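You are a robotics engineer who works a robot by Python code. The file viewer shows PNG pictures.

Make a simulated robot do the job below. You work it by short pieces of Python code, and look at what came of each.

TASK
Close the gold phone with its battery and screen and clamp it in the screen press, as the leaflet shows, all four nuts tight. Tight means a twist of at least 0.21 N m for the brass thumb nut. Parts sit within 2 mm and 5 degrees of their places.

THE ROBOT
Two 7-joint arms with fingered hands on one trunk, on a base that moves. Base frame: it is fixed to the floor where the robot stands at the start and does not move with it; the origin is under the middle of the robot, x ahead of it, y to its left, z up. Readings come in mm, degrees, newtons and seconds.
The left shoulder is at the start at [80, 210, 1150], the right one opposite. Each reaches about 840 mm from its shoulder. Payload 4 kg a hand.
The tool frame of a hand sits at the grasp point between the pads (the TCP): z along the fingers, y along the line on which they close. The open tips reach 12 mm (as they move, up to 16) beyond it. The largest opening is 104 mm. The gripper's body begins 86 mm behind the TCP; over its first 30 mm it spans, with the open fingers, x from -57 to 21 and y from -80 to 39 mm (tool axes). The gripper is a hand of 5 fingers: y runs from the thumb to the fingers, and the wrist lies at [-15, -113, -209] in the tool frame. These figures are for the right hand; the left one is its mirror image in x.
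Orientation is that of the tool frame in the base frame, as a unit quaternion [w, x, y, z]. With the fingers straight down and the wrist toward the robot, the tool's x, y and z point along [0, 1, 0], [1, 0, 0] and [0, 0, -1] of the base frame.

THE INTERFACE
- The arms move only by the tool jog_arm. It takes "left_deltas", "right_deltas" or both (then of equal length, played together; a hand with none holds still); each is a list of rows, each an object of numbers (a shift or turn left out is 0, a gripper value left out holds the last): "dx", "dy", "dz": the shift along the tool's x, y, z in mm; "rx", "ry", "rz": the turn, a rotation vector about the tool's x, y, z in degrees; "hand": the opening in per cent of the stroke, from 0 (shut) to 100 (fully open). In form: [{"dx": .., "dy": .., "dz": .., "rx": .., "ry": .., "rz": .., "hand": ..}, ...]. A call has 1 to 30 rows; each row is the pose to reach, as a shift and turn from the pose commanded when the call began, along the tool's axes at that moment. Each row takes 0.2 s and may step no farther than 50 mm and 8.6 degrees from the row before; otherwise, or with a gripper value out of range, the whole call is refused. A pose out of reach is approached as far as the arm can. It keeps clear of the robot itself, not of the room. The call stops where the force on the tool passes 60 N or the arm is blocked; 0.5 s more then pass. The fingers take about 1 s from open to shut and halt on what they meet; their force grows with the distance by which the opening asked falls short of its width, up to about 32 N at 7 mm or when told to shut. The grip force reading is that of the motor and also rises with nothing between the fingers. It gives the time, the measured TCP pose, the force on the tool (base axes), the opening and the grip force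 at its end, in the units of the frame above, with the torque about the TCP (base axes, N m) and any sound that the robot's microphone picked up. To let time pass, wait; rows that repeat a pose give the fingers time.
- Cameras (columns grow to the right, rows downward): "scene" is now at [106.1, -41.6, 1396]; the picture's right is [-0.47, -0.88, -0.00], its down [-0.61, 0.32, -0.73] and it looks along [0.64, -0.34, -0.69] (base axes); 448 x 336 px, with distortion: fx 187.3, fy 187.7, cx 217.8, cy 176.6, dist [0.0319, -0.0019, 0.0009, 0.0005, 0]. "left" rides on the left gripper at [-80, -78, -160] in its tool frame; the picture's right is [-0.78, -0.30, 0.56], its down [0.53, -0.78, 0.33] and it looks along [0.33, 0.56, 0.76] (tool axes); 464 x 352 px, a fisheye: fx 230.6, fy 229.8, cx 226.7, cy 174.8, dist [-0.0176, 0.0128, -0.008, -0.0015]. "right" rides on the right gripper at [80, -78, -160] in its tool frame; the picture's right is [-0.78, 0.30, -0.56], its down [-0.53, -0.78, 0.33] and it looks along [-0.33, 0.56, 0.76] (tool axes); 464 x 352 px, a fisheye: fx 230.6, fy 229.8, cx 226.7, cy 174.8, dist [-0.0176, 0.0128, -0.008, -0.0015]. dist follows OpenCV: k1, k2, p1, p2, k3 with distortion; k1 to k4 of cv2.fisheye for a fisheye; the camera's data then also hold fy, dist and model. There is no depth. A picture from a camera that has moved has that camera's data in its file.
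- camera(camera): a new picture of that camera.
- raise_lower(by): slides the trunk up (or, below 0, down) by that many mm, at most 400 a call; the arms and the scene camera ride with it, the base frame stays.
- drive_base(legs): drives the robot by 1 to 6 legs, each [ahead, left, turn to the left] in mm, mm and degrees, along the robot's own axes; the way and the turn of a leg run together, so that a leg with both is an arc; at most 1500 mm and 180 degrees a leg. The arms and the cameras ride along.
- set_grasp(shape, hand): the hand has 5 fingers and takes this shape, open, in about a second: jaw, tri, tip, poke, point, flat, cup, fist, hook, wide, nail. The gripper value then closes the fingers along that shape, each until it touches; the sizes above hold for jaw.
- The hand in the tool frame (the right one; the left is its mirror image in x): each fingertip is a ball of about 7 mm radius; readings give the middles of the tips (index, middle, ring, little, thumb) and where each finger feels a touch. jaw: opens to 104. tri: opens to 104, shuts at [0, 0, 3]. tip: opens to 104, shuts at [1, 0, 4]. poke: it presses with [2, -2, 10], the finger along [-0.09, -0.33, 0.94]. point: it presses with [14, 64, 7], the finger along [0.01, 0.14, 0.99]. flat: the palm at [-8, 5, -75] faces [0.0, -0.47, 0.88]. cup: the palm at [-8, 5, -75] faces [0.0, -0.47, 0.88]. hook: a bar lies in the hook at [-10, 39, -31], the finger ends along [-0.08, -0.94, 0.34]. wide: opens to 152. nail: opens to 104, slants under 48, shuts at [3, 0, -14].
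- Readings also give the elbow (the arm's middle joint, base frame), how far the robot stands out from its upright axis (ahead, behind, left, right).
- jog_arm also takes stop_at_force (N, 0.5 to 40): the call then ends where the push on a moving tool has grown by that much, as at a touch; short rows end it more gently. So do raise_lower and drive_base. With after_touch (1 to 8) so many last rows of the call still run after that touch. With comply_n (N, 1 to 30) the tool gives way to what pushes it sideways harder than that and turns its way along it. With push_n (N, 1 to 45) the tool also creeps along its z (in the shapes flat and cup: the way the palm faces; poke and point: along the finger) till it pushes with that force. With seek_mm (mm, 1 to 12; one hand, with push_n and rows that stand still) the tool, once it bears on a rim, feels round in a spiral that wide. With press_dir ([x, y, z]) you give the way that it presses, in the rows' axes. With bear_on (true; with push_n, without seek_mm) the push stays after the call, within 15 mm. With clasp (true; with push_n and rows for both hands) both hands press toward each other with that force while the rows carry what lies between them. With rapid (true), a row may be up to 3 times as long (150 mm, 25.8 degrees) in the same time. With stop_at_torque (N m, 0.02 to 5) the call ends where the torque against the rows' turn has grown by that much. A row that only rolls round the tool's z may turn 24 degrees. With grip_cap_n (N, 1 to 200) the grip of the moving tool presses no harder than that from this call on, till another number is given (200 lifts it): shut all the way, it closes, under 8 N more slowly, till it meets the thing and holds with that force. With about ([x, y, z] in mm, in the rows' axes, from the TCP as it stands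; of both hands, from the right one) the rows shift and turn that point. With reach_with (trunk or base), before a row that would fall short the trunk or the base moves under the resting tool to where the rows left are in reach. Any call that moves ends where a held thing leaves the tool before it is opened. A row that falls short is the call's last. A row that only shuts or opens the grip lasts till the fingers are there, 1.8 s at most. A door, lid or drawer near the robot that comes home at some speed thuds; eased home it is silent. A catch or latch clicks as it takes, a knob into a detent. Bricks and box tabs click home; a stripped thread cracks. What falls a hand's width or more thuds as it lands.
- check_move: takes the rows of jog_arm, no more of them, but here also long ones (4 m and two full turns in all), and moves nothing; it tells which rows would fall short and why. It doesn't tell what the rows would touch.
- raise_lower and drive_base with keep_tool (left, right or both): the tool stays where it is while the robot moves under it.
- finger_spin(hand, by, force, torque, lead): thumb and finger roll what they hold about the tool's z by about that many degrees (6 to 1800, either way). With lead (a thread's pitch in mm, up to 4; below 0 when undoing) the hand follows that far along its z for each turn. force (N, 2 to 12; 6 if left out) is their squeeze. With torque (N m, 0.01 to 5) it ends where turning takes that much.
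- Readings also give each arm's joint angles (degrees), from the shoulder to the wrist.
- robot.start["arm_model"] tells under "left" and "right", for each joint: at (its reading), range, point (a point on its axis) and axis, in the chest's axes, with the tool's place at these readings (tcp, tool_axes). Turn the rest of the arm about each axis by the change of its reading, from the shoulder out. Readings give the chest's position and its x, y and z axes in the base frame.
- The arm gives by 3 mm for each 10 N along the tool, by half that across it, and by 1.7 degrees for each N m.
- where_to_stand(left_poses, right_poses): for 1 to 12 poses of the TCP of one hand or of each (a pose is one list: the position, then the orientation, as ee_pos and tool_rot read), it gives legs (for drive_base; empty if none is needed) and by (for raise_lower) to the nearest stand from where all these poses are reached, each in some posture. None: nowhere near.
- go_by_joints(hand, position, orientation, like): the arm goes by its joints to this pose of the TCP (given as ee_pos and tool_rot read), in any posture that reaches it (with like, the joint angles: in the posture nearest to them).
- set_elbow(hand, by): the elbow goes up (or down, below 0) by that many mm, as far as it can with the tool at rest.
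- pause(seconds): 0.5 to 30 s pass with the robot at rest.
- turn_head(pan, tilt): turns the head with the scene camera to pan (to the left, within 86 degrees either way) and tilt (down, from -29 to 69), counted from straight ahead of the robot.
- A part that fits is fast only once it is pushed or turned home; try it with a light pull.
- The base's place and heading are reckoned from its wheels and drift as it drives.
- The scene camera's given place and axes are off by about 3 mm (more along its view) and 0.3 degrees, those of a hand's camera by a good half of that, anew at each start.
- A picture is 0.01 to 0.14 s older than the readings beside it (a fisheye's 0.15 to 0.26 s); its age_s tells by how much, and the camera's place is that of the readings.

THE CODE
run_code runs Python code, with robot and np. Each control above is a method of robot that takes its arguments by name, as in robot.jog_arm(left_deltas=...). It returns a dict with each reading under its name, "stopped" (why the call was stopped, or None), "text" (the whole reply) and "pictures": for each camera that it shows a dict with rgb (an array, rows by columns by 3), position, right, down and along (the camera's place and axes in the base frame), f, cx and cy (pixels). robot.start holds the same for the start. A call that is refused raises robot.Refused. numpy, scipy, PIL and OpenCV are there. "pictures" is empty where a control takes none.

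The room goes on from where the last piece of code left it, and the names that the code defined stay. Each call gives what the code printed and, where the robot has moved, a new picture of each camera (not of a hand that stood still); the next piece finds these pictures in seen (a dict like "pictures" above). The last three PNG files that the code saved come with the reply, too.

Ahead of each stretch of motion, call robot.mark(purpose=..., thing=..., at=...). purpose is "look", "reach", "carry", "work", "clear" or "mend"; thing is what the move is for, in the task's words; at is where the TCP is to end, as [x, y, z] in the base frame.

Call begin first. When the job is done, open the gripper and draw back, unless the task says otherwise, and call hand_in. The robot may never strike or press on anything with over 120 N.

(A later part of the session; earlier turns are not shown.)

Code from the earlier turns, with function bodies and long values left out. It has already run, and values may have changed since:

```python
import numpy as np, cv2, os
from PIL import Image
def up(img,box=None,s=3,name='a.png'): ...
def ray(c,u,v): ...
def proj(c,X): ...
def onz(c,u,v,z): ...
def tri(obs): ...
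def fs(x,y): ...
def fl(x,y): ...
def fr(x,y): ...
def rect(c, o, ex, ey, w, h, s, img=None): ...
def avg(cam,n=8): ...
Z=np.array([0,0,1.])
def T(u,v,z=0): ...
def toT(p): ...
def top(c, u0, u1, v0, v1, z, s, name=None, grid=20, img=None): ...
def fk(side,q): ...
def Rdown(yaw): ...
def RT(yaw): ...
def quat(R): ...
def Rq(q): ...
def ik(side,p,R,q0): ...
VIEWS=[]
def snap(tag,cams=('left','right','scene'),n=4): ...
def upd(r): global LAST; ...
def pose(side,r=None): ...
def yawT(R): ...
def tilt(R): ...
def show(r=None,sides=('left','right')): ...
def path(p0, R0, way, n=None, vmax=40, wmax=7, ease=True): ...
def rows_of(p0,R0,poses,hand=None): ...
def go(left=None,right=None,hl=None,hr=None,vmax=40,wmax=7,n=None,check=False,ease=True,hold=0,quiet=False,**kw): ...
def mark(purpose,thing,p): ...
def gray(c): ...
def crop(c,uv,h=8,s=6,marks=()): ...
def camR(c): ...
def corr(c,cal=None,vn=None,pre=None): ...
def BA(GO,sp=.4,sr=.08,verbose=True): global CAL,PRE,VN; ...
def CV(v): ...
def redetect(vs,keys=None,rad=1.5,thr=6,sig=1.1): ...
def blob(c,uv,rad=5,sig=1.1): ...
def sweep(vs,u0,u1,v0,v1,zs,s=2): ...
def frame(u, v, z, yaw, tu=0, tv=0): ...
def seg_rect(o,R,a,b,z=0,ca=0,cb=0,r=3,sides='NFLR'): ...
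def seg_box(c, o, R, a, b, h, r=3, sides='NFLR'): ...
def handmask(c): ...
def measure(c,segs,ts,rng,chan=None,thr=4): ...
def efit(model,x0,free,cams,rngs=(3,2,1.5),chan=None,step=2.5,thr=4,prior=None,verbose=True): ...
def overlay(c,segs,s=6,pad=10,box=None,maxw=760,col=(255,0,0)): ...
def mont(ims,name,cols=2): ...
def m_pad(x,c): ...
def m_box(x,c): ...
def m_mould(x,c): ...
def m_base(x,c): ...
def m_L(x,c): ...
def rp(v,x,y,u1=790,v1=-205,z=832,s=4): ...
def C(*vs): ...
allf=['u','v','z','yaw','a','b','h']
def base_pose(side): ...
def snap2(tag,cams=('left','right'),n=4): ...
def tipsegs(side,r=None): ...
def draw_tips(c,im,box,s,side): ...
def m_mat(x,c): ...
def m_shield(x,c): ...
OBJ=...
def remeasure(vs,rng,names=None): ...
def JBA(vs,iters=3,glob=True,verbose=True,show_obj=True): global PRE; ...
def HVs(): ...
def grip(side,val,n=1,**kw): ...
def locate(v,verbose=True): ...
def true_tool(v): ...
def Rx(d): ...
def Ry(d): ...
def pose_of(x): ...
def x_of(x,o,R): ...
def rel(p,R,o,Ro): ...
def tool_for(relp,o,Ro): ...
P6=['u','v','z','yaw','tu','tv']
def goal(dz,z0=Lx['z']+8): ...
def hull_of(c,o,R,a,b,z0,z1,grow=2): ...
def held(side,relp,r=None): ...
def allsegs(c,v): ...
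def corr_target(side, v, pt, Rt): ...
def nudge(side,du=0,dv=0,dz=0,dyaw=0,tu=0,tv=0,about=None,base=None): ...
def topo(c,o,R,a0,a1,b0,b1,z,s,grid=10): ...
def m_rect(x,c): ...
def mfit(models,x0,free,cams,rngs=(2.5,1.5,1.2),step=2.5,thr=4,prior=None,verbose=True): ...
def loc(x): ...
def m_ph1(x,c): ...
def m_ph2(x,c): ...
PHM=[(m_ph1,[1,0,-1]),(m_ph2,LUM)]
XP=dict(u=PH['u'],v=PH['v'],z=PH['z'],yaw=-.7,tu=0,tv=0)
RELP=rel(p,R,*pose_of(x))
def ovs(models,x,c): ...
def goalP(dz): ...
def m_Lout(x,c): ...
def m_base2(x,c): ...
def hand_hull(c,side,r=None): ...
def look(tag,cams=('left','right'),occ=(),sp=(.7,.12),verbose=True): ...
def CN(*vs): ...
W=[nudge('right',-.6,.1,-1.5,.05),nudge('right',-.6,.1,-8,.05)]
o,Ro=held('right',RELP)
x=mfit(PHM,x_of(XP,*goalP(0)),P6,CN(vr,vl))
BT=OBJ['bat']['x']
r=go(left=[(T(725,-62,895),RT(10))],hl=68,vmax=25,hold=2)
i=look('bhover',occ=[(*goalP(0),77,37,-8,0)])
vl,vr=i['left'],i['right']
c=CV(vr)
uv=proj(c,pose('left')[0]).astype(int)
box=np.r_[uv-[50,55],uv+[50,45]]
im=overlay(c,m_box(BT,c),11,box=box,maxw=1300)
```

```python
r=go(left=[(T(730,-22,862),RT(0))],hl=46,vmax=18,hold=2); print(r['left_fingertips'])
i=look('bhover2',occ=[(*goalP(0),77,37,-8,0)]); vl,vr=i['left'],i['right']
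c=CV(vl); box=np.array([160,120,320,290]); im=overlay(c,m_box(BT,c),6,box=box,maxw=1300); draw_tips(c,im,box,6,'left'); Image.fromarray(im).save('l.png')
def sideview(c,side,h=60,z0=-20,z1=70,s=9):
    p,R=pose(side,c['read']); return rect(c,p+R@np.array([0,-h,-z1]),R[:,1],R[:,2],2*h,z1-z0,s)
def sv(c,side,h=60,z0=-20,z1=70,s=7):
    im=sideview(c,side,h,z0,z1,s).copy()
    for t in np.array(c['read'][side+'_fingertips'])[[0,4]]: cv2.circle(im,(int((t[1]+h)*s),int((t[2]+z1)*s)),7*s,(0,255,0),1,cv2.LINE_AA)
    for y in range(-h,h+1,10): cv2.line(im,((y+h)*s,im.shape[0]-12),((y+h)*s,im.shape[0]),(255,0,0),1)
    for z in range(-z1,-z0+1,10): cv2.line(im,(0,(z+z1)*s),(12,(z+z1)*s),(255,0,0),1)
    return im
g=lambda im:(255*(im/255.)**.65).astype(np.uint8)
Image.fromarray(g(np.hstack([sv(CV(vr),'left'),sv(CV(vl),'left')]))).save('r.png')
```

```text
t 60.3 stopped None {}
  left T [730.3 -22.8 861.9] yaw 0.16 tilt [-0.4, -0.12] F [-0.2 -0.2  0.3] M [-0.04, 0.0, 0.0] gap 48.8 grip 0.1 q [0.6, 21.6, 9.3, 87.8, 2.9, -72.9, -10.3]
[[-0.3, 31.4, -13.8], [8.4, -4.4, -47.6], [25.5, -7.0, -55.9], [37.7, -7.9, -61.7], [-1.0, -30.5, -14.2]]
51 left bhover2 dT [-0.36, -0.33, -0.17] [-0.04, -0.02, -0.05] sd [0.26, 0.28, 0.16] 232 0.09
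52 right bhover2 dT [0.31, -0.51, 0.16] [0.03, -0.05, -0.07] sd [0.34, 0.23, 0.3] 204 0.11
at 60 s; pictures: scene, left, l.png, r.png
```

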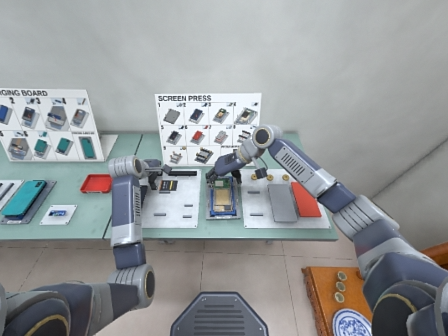

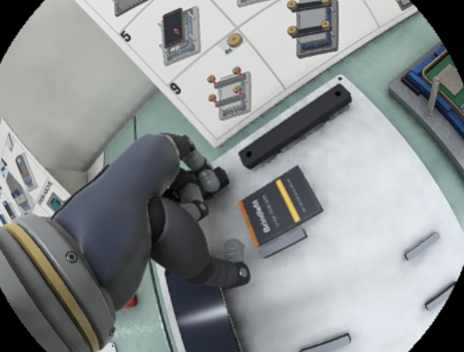

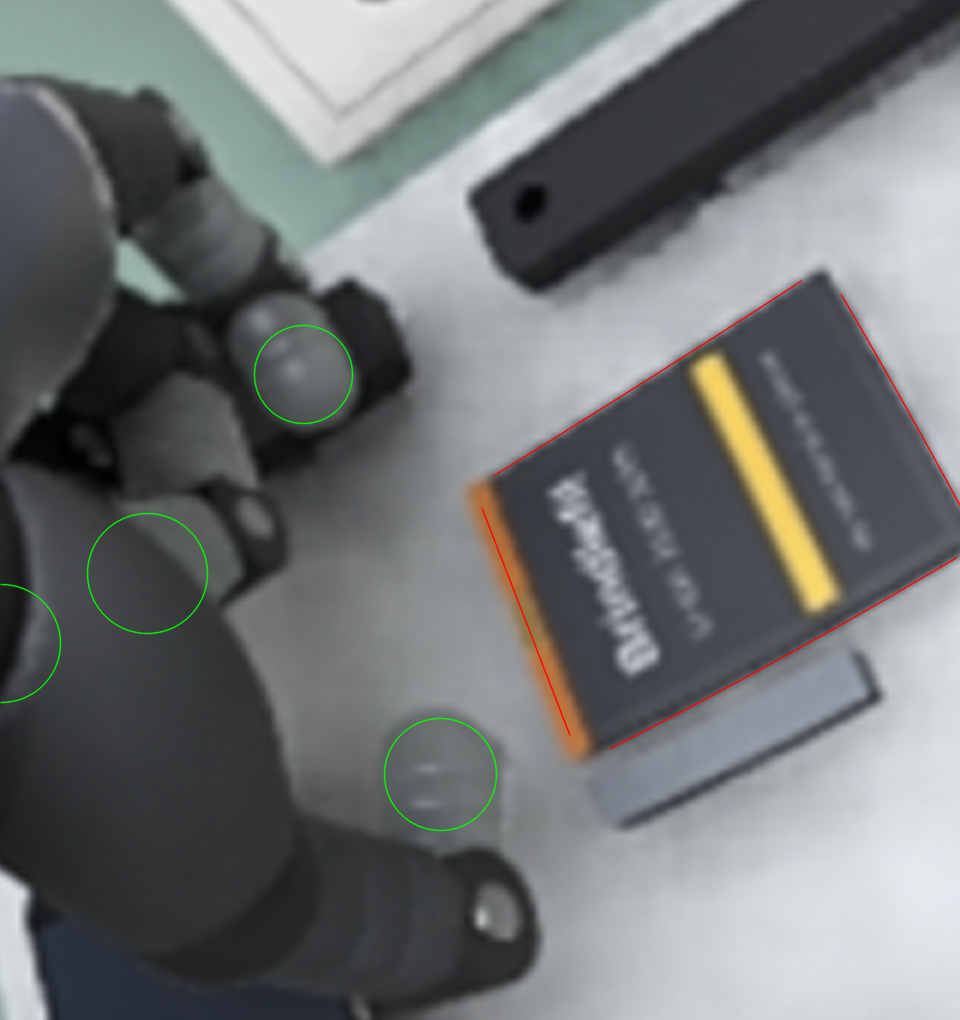

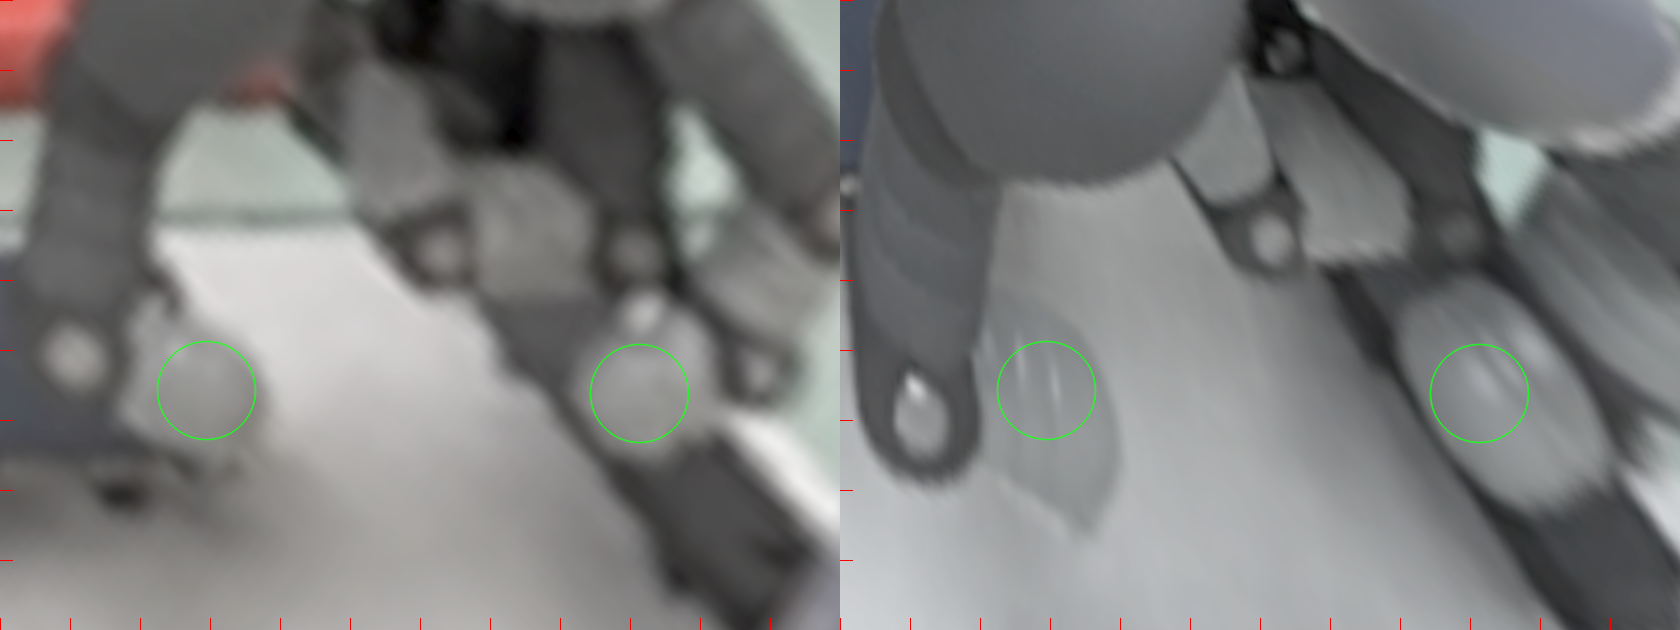

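```python
def svp(v,x,y,side='left',h=60,z1=70,s=7):
    c=CV(v); p,R=pose(side,c['read']); return (c,*proj(c,p+R@np.array([0,(x+.5)/s-h,(y+.5)/s-z1])))
p,R=true_tool(vl)
X,e=tri([svp(vr,75,355),svp(vl,920-840,415)]); print('thumb DIP screw',R.T@(X-p),e)
X,e=tri([svp(vr,238,468),svp(vl,1090-840,535)]); print('thumb nail corner?',R.T@(X-p),e)
X,e=tri([svp(vr,440,250),svp(vl,1272-840,240)]); print('middle DIP',R.T@(X-p),e)
o,d=ray(*svp(vr,762,375)); o=R.T@(o-p); d=R.T@d; print('index DIP screw at x=-8',o+d*(-8-o[0])/d[0])
RL=efit(m_rect,dict(u=698,v=-46,z=834,yaw=90,a=21,b=3.5),['u','v','z','a','b'],C(51,49,36,12),rngs=(2,1.5,1),step=2)
BT2=efit(m_box,dict(BT,a=35),allf,C(51,49,36,12,52),rngs=(2,1.5,1),chan=None)
mont([overlay(c,m_rect(RL,c)+m_box(BT2,c),9,pad=8) for c in C(51,49)],'s.png')
```

```text
thumb DIP screw [ -6.2 -50.6 -23. ] [0.0, 0.0]
thumb nail corner? [ -6.1 -28.   -7.1] [0.2, 0.2]
middle DIP [  2.    3.6 -33.6] [0.1, 0.1]
index DIP screw at x=-8 [ -8.   44.7 -21.2]
{'u': 697.85, 'v': -44.89, 'z': 833.19, 'yaw': 90, 'a': 22.05, 'b': 3.94}
   per view n, med|r|: [(45, 0.07), (16, 0.21), (7, 0.28), (26, 0.17)]
{'u': 732.14, 'v': -54.42, 'z': 827.56, 'yaw': 90.03, 'a': 35.27, 'b': 25.41, 'h': 2.11}
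   per view n, med|r|: [(85, 0.05), (55, 0.07), (27, 0.08), (38, 0.07), (19, 0.15)]
at 60 s; pictures: s.png
```

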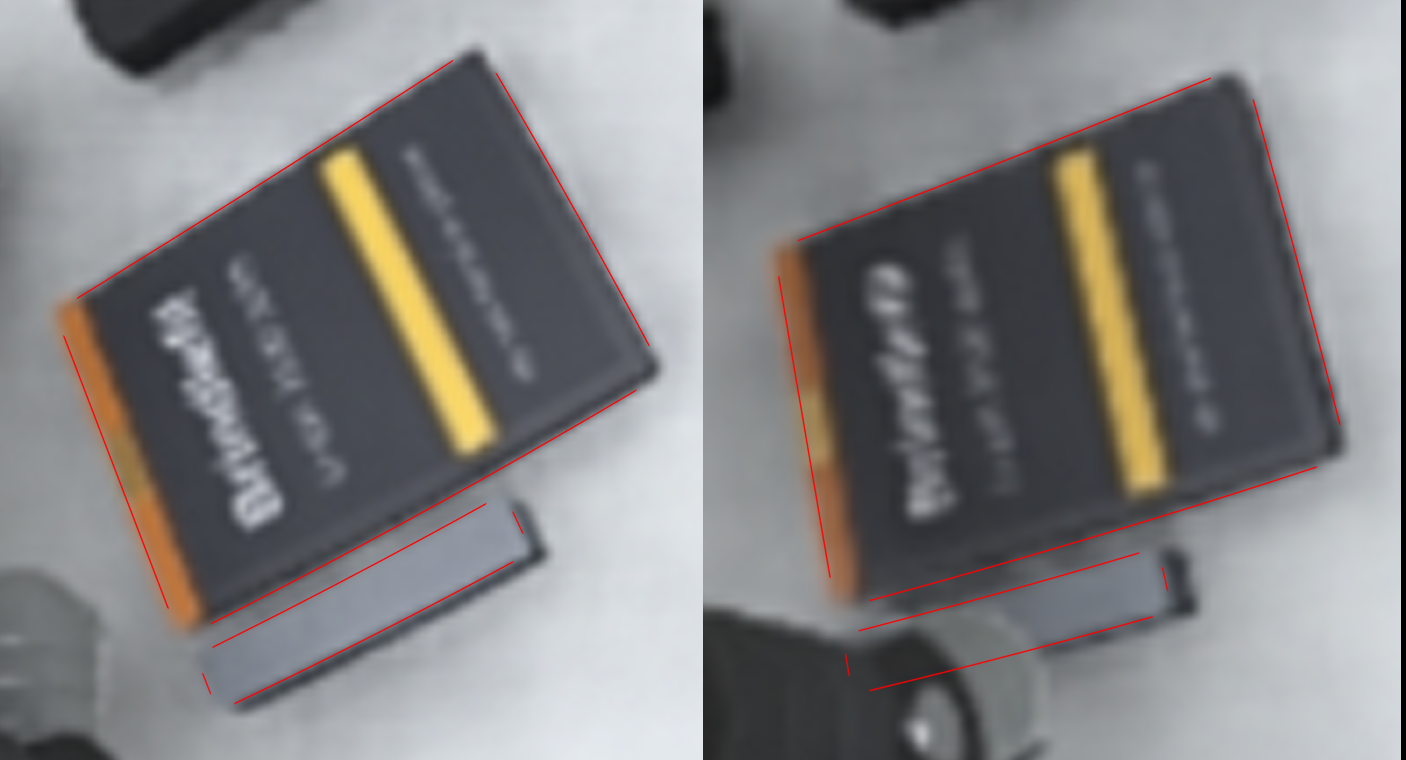

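```python
mark('reach','battery',T(735,-8,832))
Rp=RT(0)@Rx(2.5)
r=go(left=[(T(735,-8,841),Rp)],hl=8,vmax=9,n=5); print(r['left_fingertips'])
r=go(left=[(T(735,-8,826),Rp)],vmax=2,stop_at_force=2); print(r['left_fingertips'],r.get('left_touch'))
i=look('btouch',('left',)); p,R=true_tool(i['left']); print('true',toT(p),yawT(R),tilt(R),'mat',OBJ['matA']['x']['z'])
up(VIEWS[i['left']]['rgb'],(160,130,320,290),6,'l.png')
```

```text
t 61.8 stopped None {}
  left T [736.3  -7.4 841.1] yaw -0.42 tilt [-2.52, 0.04] F [-0.7 -0.2  0.2] M [-0.01, -0.02, -0.03] gap 9.9 grip 0.0 q [2.5, 23.0, 9.9, 82.4, 3.9, -71.2, -13.4]
[[-2.4, 12.0, -13.0], [8.4, -4.4, -47.6], [25.5, -7.8, -54.9], [36.0, -8.0, -61.7], [-2.6, -12.9, -14.4]]
t 63.9 stopped None {}
  left T [733.4  -7.9 825.6] yaw 0.16 tilt [-2.52, 0.03] F [-0.1 -0.  -0.6] M [-0.01, 0.03, 0.0] gap 9.0 grip 0.0 q [2.4, 22.1, 9.9, 80.8, 3.7, -68.7, -13.0]
[[-2.8, 10.7, -13.7], [8.4, -4.4, -47.6], [25.5, -7.8, -54.9], [35.8, -7.8, -61.8], [-2.6, -12.9, -14.4]] None
53 left btouch dT [-0.07, -0.91, 0.98] [0.06, -0.06, 0.02] sd [0.21, 0.22, 0.13] 223 0.13
true [733.4  -8.6 826.7] 0.1793135578577856 [-2.5  0.1] mat 825.2330433432808
at 64 s; pictures: scene, left, l.png
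```

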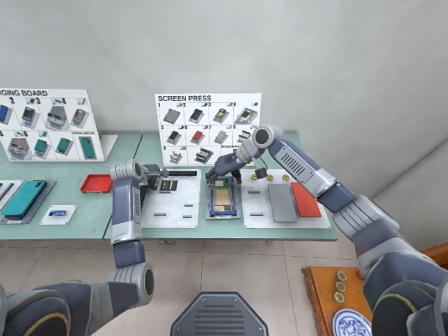

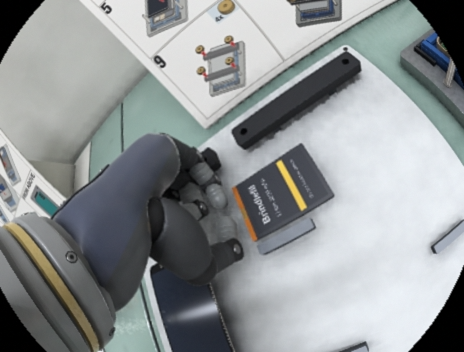

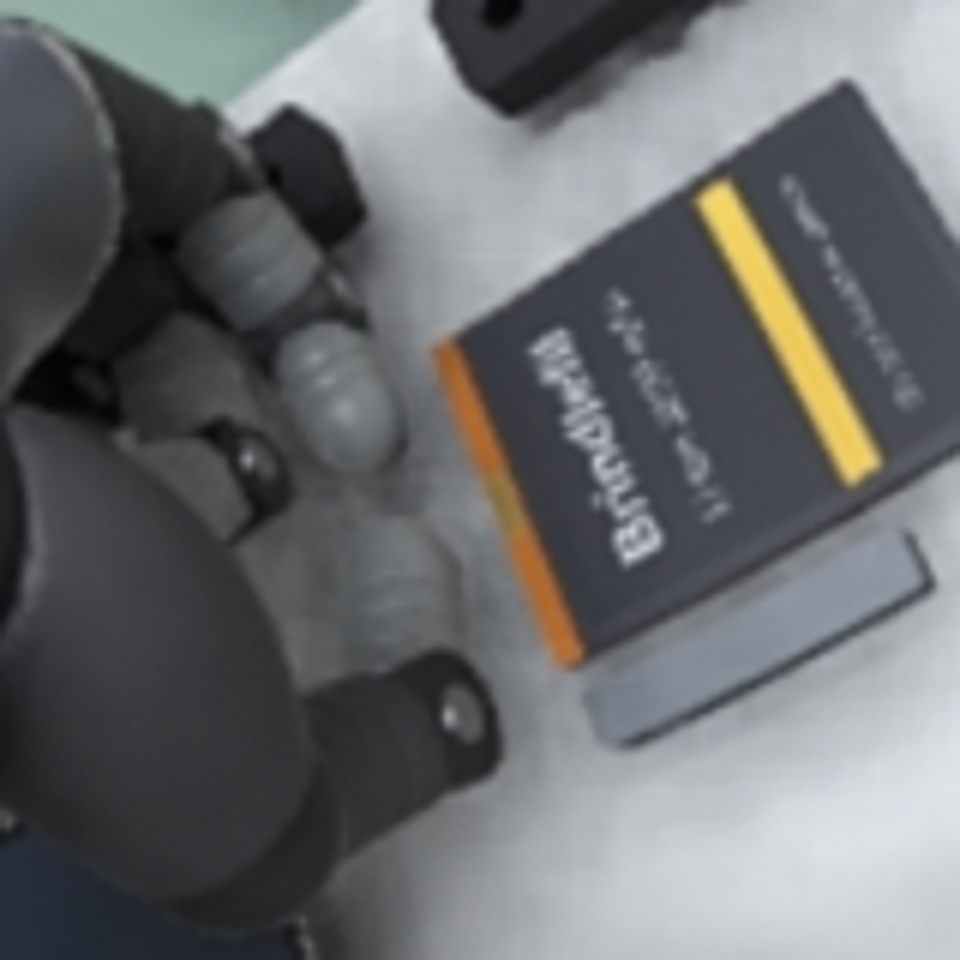

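```python
r=go(left=[nudge('left',1.5,0,-10)],vmax=1.5,stop_at_force=2); print(r['left_fingertips'],r.get('left_touch'))
i=look('btouch2',('left',)); p,R=true_tool(i['left']); print('true',toT(p),yawT(R),tilt(R),'mat',OBJ['matA']['x']['z'])
up(VIEWS[i['left']]['rgb'],(160,130,320,290),6,'l.png')
```

```text
t 66.2 stopped stopped in row 9 (left hand): the force on the tool changed by as much as was asked; the commanded pose now lies on the row's line, as far along as the tool got {}
  left T [735.4  -8.5 816.5] yaw 0.16 tilt [-2.52, 0.03] F [-0.5  0.   0.5] M [-0.01, 0.04, 0.03] gap 9.1 grip 0.1 q [2.4, 21.9, 9.9, 79.4, 3.8, -67.1, -13.1]
[[-4.1, 10.9, -13.8], [8.4, -4.4, -47.6], [25.5, -7.8, -54.9], [35.8, -7.8, -61.8], [-2.6, -12.9, -14.4]] None
54 left btouch2 dT [-0.24, 0.62, -0.07] [-0.01, -0.06, -0.01] sd [0.19, 0.22, 0.13] 219 0.15
true [735.4  -7.9 816.5] 0.148339477220873 [-2.5  0. ] mat 825.2330433432808
at 66 s; pictures: scene, left, l.png
```

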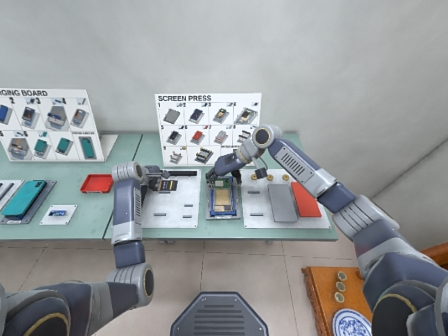

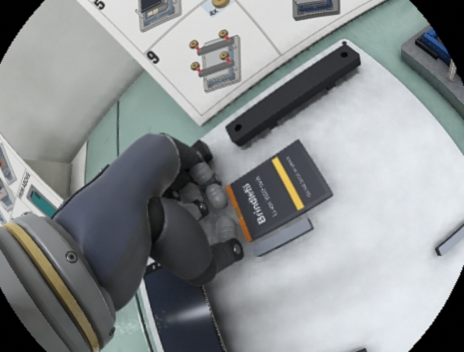

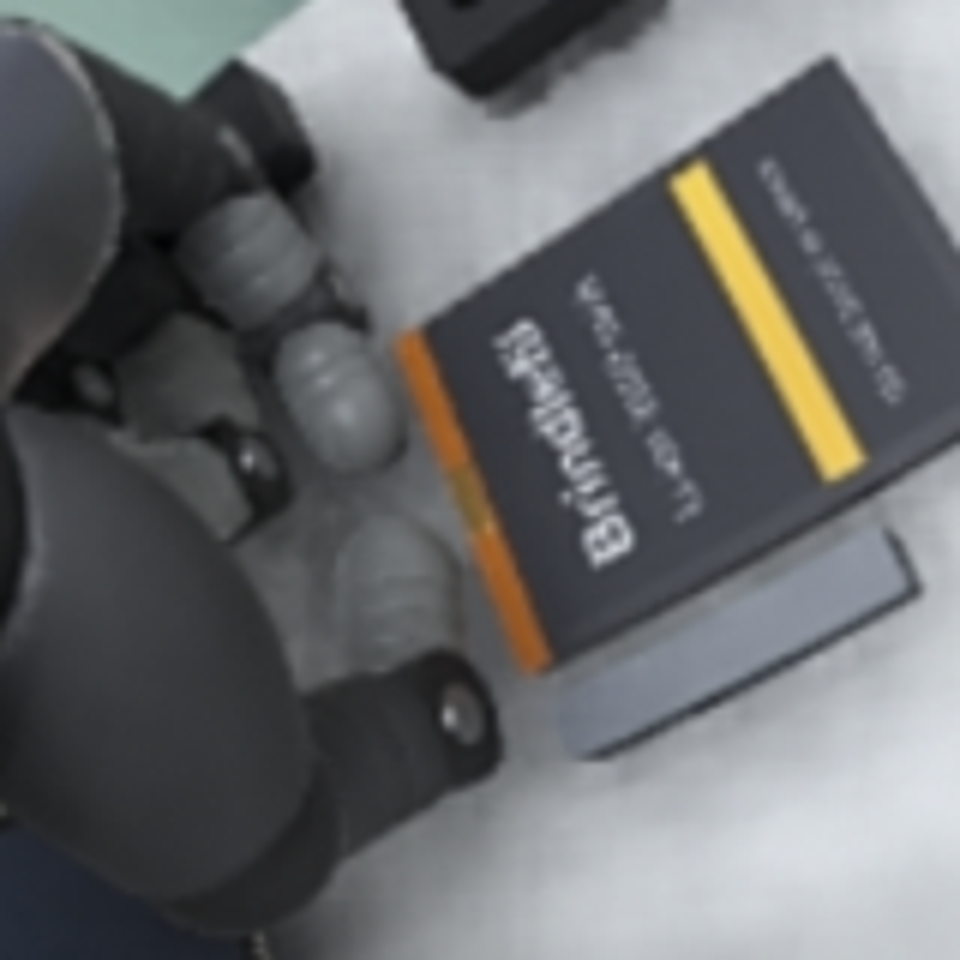

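```python
i=look('btouch3',('right',),occ=[(*goalP(0),77,37,-8,0)]); vr=i['right']; vl=54
im=g(np.hstack([sv(CV(vr),'left',s=7),sv(CV(vl),'left',s=7)]))
Image.fromarray(im).save('r.png')
c=CV(vr); uv=proj(c,pose('left')[0]+20*Z).astype(int); up(g(c['rgb']),tuple(np.r_[uv-[45,45],uv+[45,45]]),12,'s.png')
```

```text
55 right btouch3 dT [0.23, -0.5, 0.22] [0.03, -0.07, -0.07] sd [0.35, 0.25, 0.3] 196 0.1
at 66 s; pictures: r.png, s.png
```

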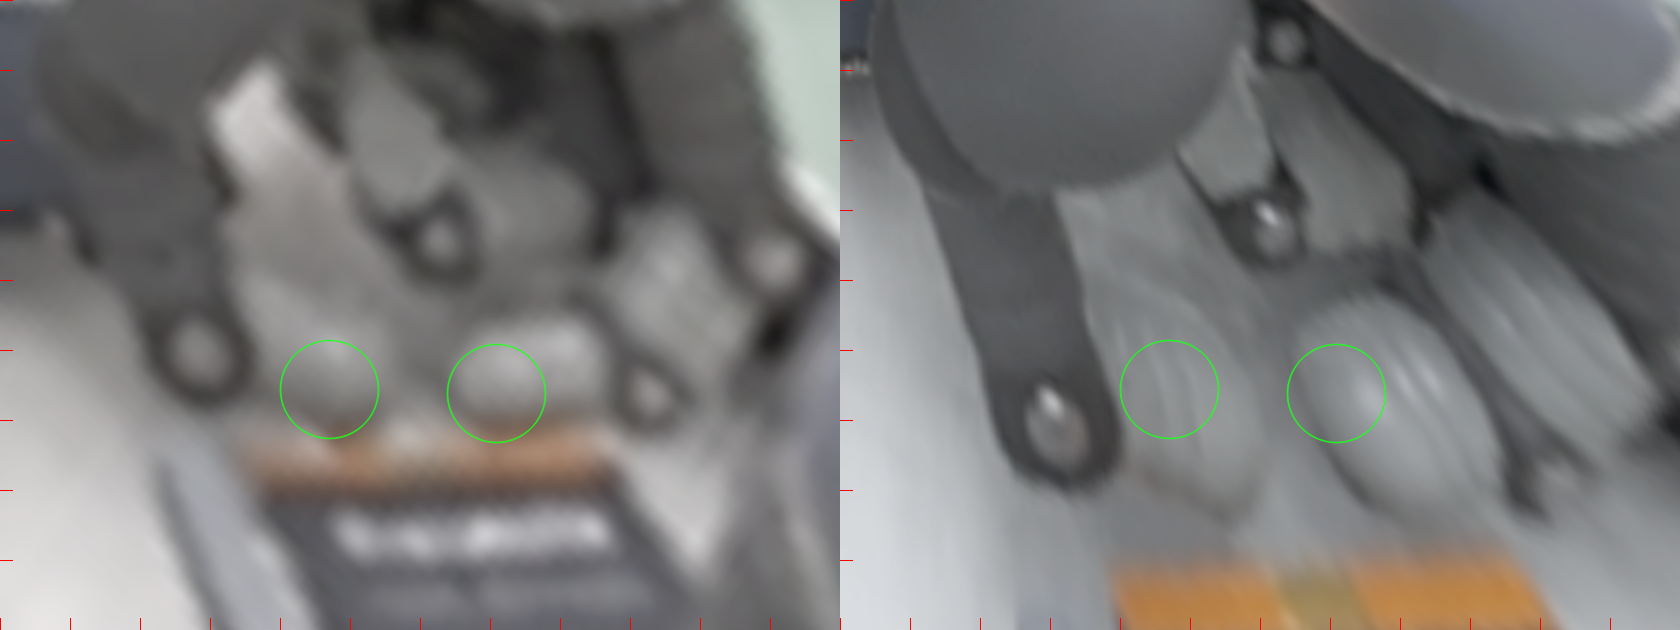

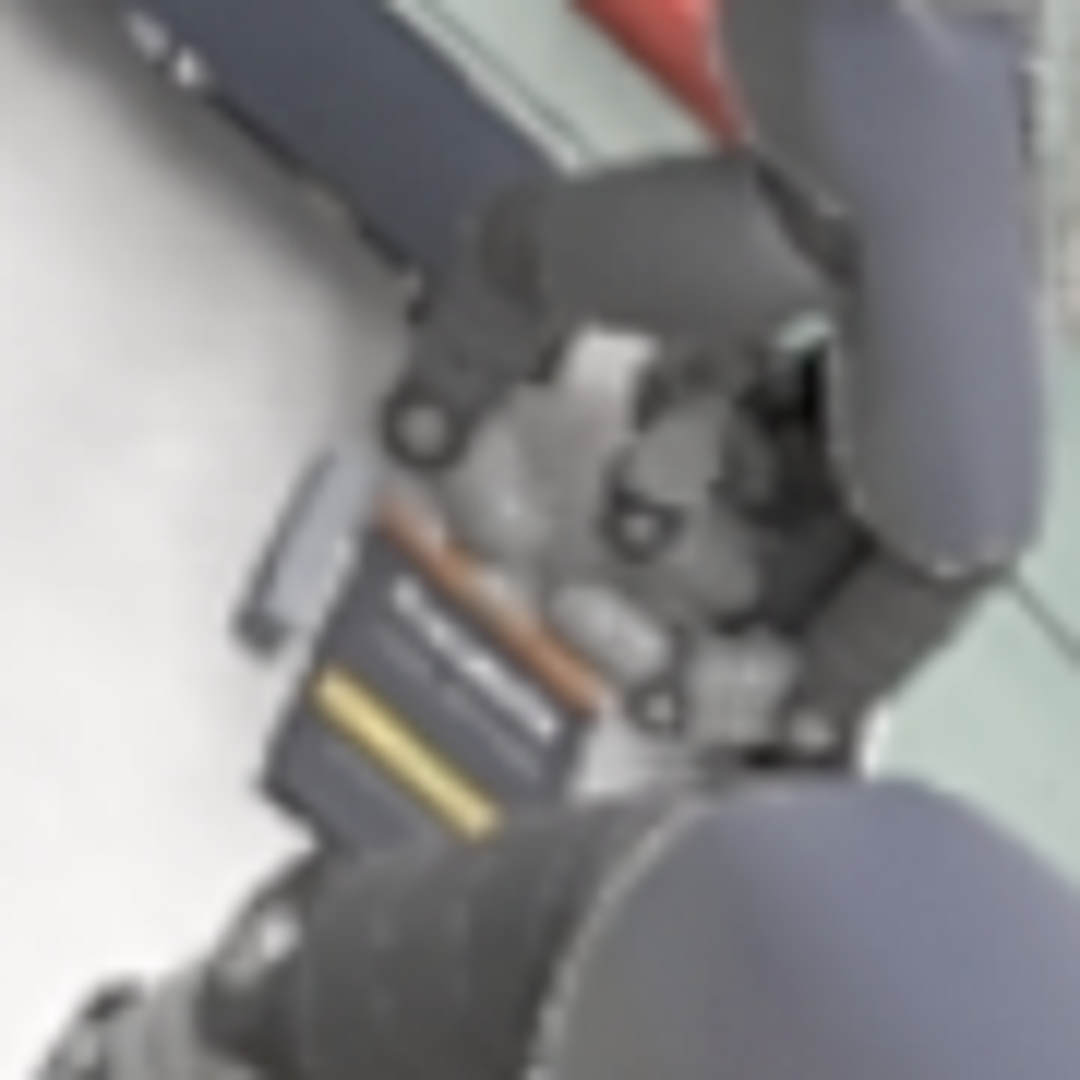

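```python
mark('mend','battery',T(732,-7,838))
r=go(left=[(T(728,-8,868),RT(0))],vmax=22)
r=upd(robot.set_grasp(shape='tip',hand='left')); print(r['left_fingertips'],r['left_finger_gap'])
r=go(left=[(T(732,-7,864),RT(0)),(T(732,-7,845),RT(0))],hl=[60,40,20,20,20,20],n=6,vmax=12); print(r['left_fingertips'])
r=go(left=[(T(732,-7,833),RT(0))],vmax=2,stop_at_force=2); print(r['left_fingertips'],r.get('left_touch'))
i=look('btouch4',occ=[(*goalP(0),77,37,-8,0)]); vl,vr=i['left'],i['right']; p,R=true_tool(vl); print('true',toT(p),yawT(R),tilt(R))
Image.fromarray(g(np.hstack([sv(CV(vr),'left',s=7),sv(CV(vl),'left',s=7)]))).save('r.png')
```

```text
t 67.6 stopped None {}
  left T [728.2  -8.5 869.2] yaw 0.24 tilt [-0.09, 0.07] F [ 0.4 -0.1  0. ] M [0.01, 0.0, -0.03] gap 8.4 grip 0.1 q [2.5, 21.9, 9.8, 88.9, 4.1, -74.3, -12.6]
[[0.1, 57.1, 1.8], [8.4, -4.4, -47.6], [25.5, -7.8, -54.9], [35.8, -7.8, -61.8], [-0.5, -58.5, 1.6]] 90.9
t 70.3 stopped None {}
  left T [731.7  -6.4 844.9] yaw -0.33 tilt [0.34, -0.14] F [ 0.  -0.6 -0.1] M [0.0, 0.03, 0.02] gap 24.1 grip 3.7 q [2.8, 20.8, 10.0, 85.3, 5.2, -69.3, -14.1]
[[-0.6, 14.9, 3.3], [8.4, -4.4, -47.6], [24.5, -6.7, -55.8], [35.5, -7.7, -61.9], [0.1, -19.9, 1.9]]
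t 72.2 stopped stopped in row 7 (left hand): the force on the tool changed by as much as was asked; the commanded pose now lies on the row's line, as far along as the tool got {}
  left T [732.5  -6.  837.7] yaw 0.16 tilt [0.09, -0.07] F [-0.1 -0.2 -0.2] M [-0.01, -0.01, -0.04] gap 19.1 grip 0.0 q [2.6, 20.3, 10.0, 84.3, 4.9, -67.8, -13.5]
[[-0.2, 17.1, 3.6], [8.4, -4.4, -47.6], [24.7, -6.4, -54.6], [36.6, -6.8, -61.9], [-0.3, -17.5, 3.4]] None
56 left btouch4 dT [-1.07, -0.5, -0.19] [-0.01, 0.1, 0.08] sd [0.21, 0.24, 0.13] 226 0.12
57 right btouch4 dT [0.19, -0.5, 0.28] [0.01, -0.06, -0.06] sd [0.35, 0.24, 0.3] 200 0.1
true [731.   -6.5 837.4] 0.24122360746111834 [-0.  -0.1]
at 72 s; pictures: scene, left, r.png
```

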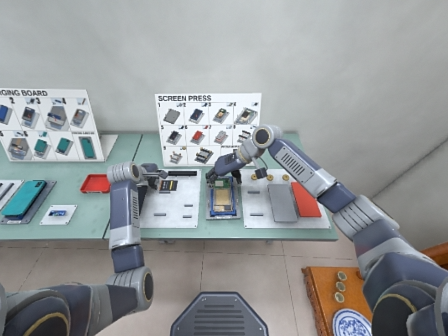

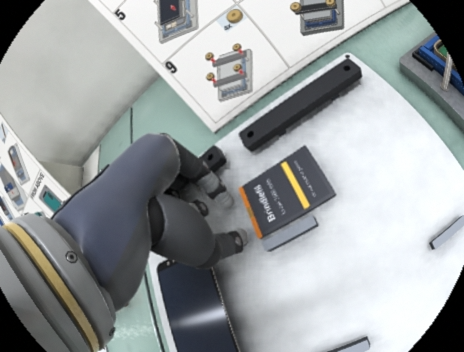

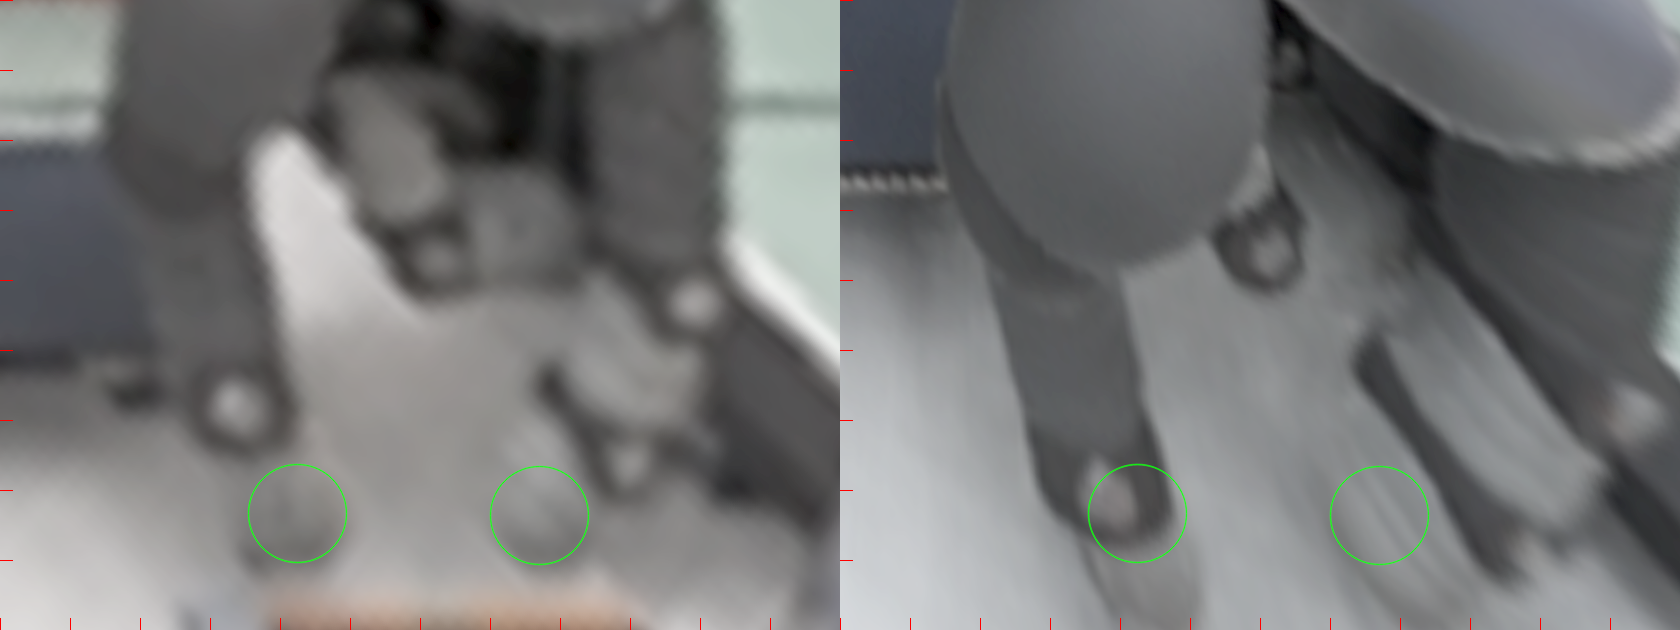

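```python
OBJ['bat']['v1']=len(VIEWS)-1
z=pose('left')[0][2]; off=pose('left')[0]-true_tool(vl)[0]; off[2]=0
W=[(T(732,-16,z)+off,RT(0)),(T(730.5,-51.7,z)+off,RT(0))]
for th in (7,14,21,28):
    t=np.radians(th); com=np.array([730.5-70*(1-np.cos(t)),-92-70*np.sin(t)]); q=com+40.3*np.array([np.sin(t),np.cos(t)])
    W.append((T(q[0],q[1],z)+off,RT(-th)))
mark('work','battery',W[-1][0])
r=go(left=W,vmax=7,wmax=4,push_n=1.2)
i=look('bpushed',occ=[(*goalP(0),77,37,-8,0)]); vl,vr=i['left'],i['right']
up(VIEWS[vl]['rgb'],(160,100,380,300),5,'l.png')
```

```text
t 75.9 stopped None {}
  left T [742.2 -90.  837. ] yaw -27.89 tilt [-0.2, 0.28] F [-0.9  0.8  1.8] M [-0.02, 0.0, 0.01] gap 17.6 grip 0.1 q [1.3, 25.1, 4.7, 77.9, 18.5, -72.1, -35.2]
58 left bpushed dT [0.39, -0.02, -0.84] [0.0, 0.0, 0.13] sd [0.37, 0.32, 0.28] 149 0.09
59 right bpushed dT [0.3, -0.82, 0.12] [0.1, -0.1, -0.08] sd [0.36, 0.23, 0.3] 188 0.11
at 76 s; pictures: scene, left, l.png
```

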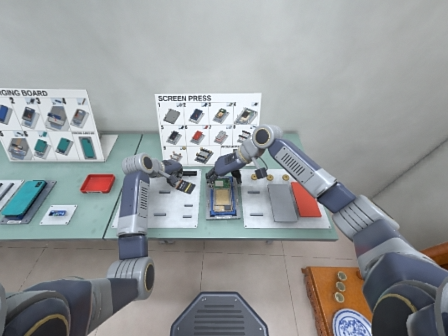

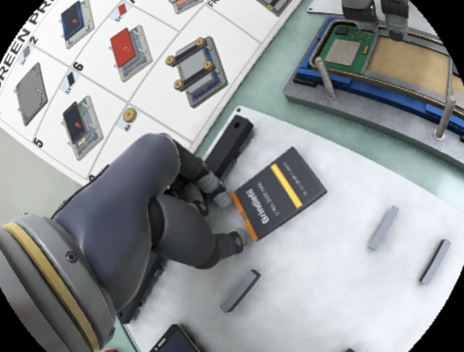

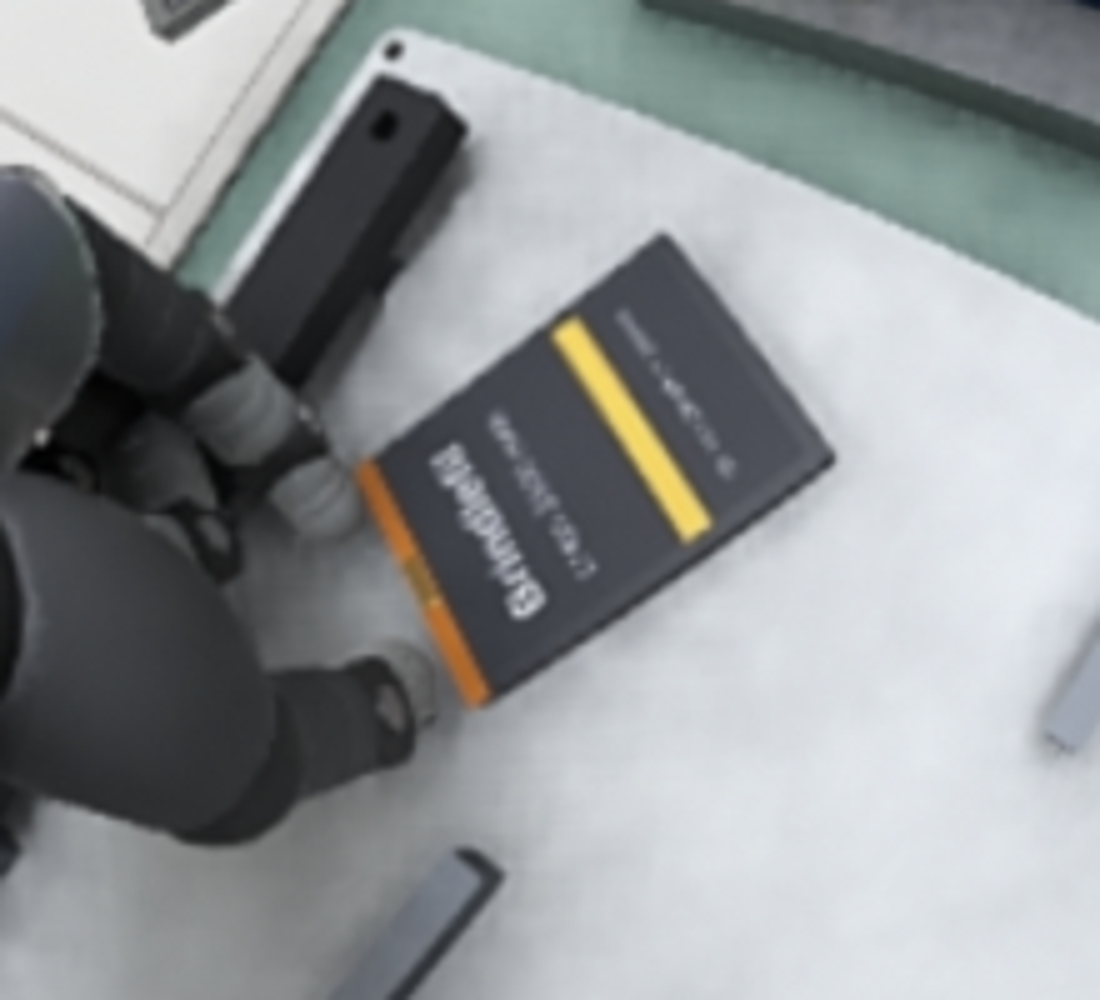

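```python
def m_bat(x,c):
    o,R=pose_of(x); return seg_box(c,o,R,35.15,25.25,3.3,r=3)
BM=[(m_bat,None)]
XB=mfit(BM,dict(u=722,v=-126,z=828.5,yaw=62,tu=0,tv=0),['u','v','yaw'],CN(vl),rngs=(5,3,1.5))
XB=mfit(BM,XB,['u','v','z','yaw'],CN(vl,vr))
def m_stripe(x,c):
    o,R=pose_of(x); return seg_rect(o,R,x['sa'],x['sb'],x['sz'],x['sc'],0,r=1)
ST=efit(m_stripe,dict(XB,sa=3,sb=23,sc=-11,sz=0),['sa','sb','sc'],CN(vl),chan=[1,1,-1],rngs=(2,1.5),step=2)
print(OBJ['bar1']['x'])
mont([overlay(c,m_bat(XB,c)+m_stripe(ST,c),8,pad=10) for c in C(vl,vr)],'s.png')
Image.fromarray(g(sv(CV(52),'left',h=80,s=7))).save('r.png')
```

```text
{'u': 724.48, 'v': -127.38, 'z': 828.5, 'yaw': 67.12, 'tu': 0.0, 'tv': 0.0} [(98, 0.14)]
{'u': 724.82, 'v': -127.4, 'z': 827.74, 'yaw': 67.12, 'tu': 0.0, 'tv': 0.0} [(98, 0.06), (8, 0.06)]
{'u': 724.82, 'v': -127.4, 'z': 827.74, 'yaw': 67.12, 'tu': 0, 'tv': 0, 'sa': 2.56, 'sb': 22.32, 'sc': -11.2, 'sz': 0}
   per view n, med|r|: [(50, 0.04)]
{'u': 787.8894101105686, 'v': -108.09806399904635, 'z': 843.4015854837904, 'yaw': 89.88122588911901, 'a': 62.55936182738656, 'b': 9.577587552079523, 'h': 10.013154338935223}
at 76 s; pictures: s.png, r.png
```

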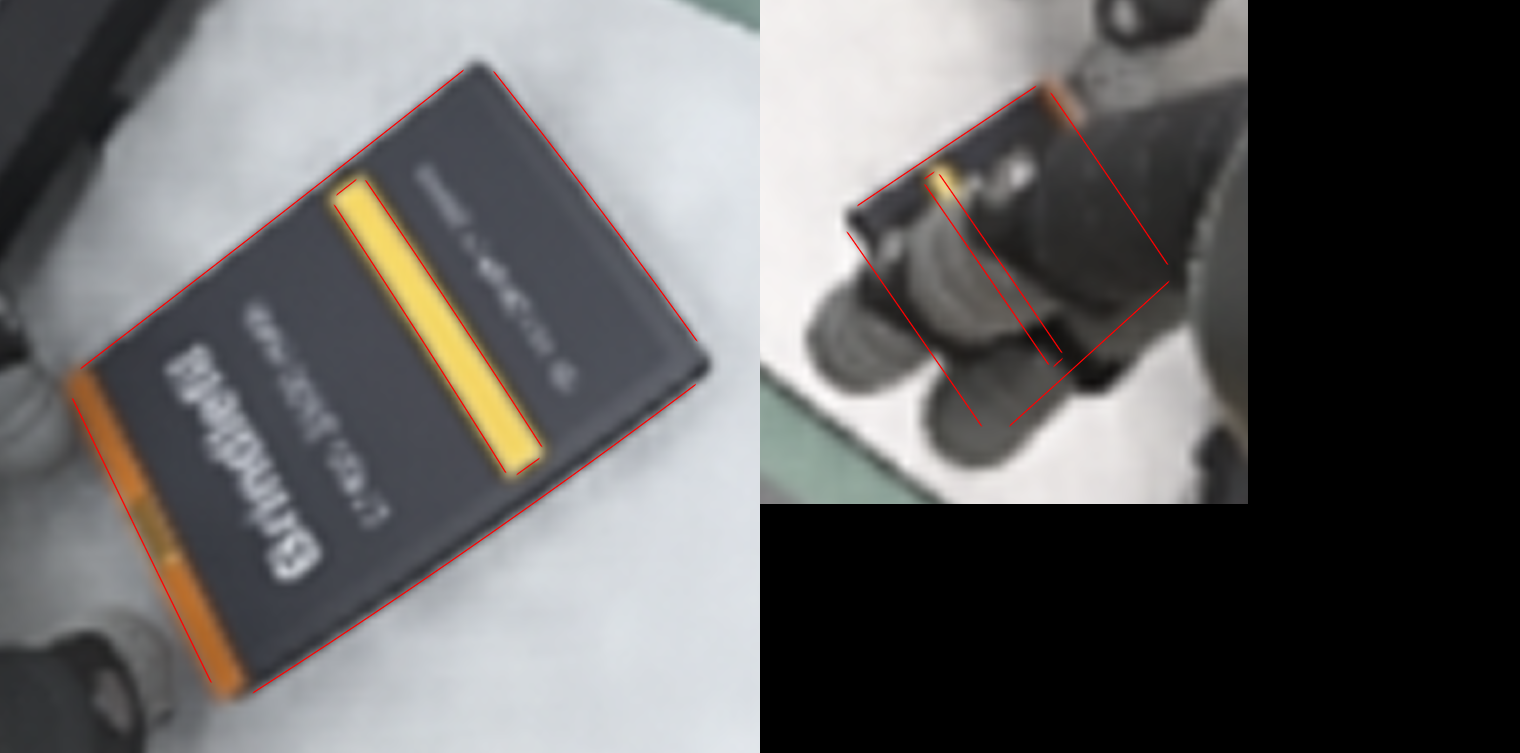

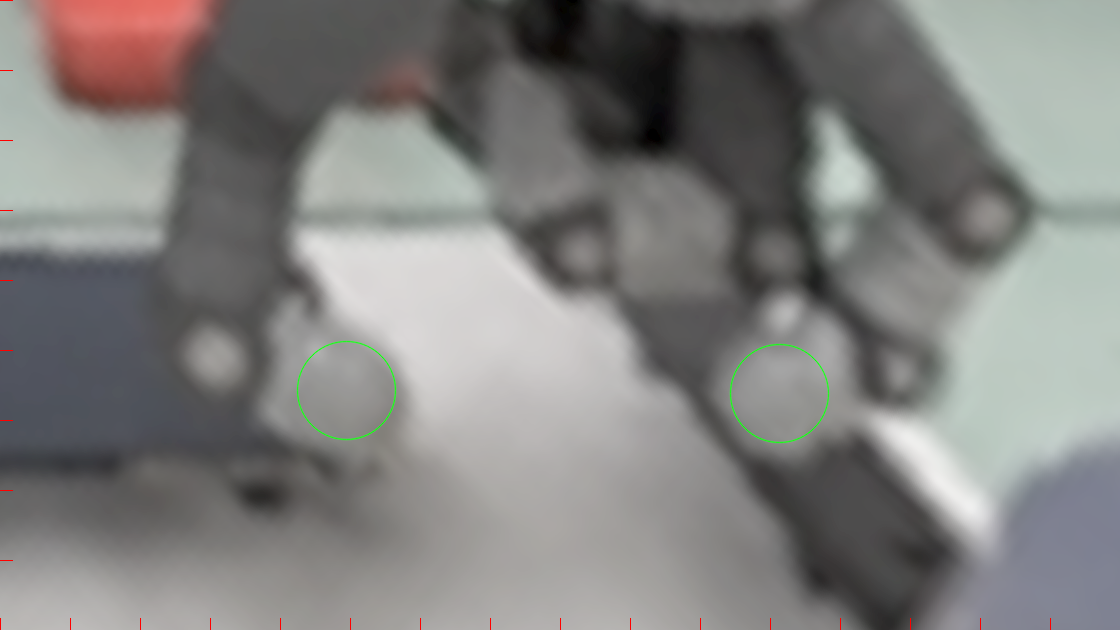

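```python
cor=T(660.4,-100,837)
W=[nudge('left',dyaw=-a,about=cor) for a in (3,6,9.5)]
mark('work','battery',W[-1][0])
r=go(left=W,vmax=5,wmax=3,push_n=1.2)
mark('reach','battery',T(719.5,-137,817))
p,R=pose('left')
r=go(left=[(p+T(1,1.5,10),R),(T(718,-135,868),RT(-32))],vmax=16)
r=upd(robot.set_grasp(shape='nail',hand='left'))
r=go(left=[(T(719.5,-137,868),RT(-32)),(T(719.5,-137,866),RT(-32))],hl=47,n=1); print(r['left_fingertips'])
i=look('bover',occ=[(*goalP(0),77,37,-8,0)]); vl,vr=i['left'],i['right']
BM=[(m_bat,None),(lambda x,c:m_stripe(dict(x,sa=2.56,sb=22.32,sc=-11.2,sz=0),c),[1,1,-1])]
XB=mfit(BM[:1],dict(XB,u=719.5,v=-137.5,yaw=58),['u','v','yaw'],CN(vl),rngs=(4,3,1.5))
XB=mfit(BM,XB,['u','v','yaw'],CN(vl))
c=CV(vl); box=np.array([160,120,320,290]); im=overlay(c,ovs(BM,XB,c),6,box=box,maxw=1300); draw_tips(c,im,box,6,'left'); Image.fromarray(im).save('l.png')
```

```text
t 77.5 stopped None {}
  left T [ 742.5 -102.6  835.9] yaw -37.43 tilt [-0.08, 0.35] F [0.  0.4 1.1] M [0.03, -0.04, 0.01] gap 19.4 grip 0.0 q [2.3, 27.5, 3.7, 74.4, 23.4, -74.8, -44.4]
t 79.1 stopped None {}
  left T [ 718.8 -136.3  866.4] yaw -32.19 tilt [-0.1, -0.06] F [-0.3  0.1  0.5] M [-0.02, 0.02, 0.02] gap 19.3 grip 0.0 q [-2.5, 23.4, 2.3, 86.2, 18.3, -77.7, -31.0]
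t 81.0 stopped None {}
  left T [ 718.1 -136.5  868.5] yaw -32.19 tilt [-0.1, -0.06] F [0.5 0.4 0.3] M [0.0, -0.02, -0.02] gap 56.4 grip 5.7 q [-2.6, 23.4, 2.3, 86.2, 18.3, -77.6, -30.9]
[[-1.0, 33.4, -10.3], [8.4, -4.4, -47.6], [24.7, -6.4, -54.6], [36.6, -6.8, -61.9], [-2.1, -37.5, -5.7]]
60 left bover dT [-1.01, 0.01, 0.08] [0.11, 0.02, -0.01] sd [0.33, 0.21, 0.19] 206 0.12
61 right bover dT [0.25, -0.63, 0.3] [0.05, -0.06, -0.08] sd [0.36, 0.27, 0.29] 191 0.11
{'u': 719.3, 'v': -138.13, 'z': 827.74, 'yaw': 59.2, 'tu': 0.0, 'tv': 0.0} [(58, 0.07)]
{'u': 719.39, 'v': -138.0, 'z': 827.74, 'yaw': 59.2, 'tu': 0.0, 'tv': 0.0} [(58, 0.1), (36, 0.07)]
at 81 s; pictures: scene, left, l.png
```

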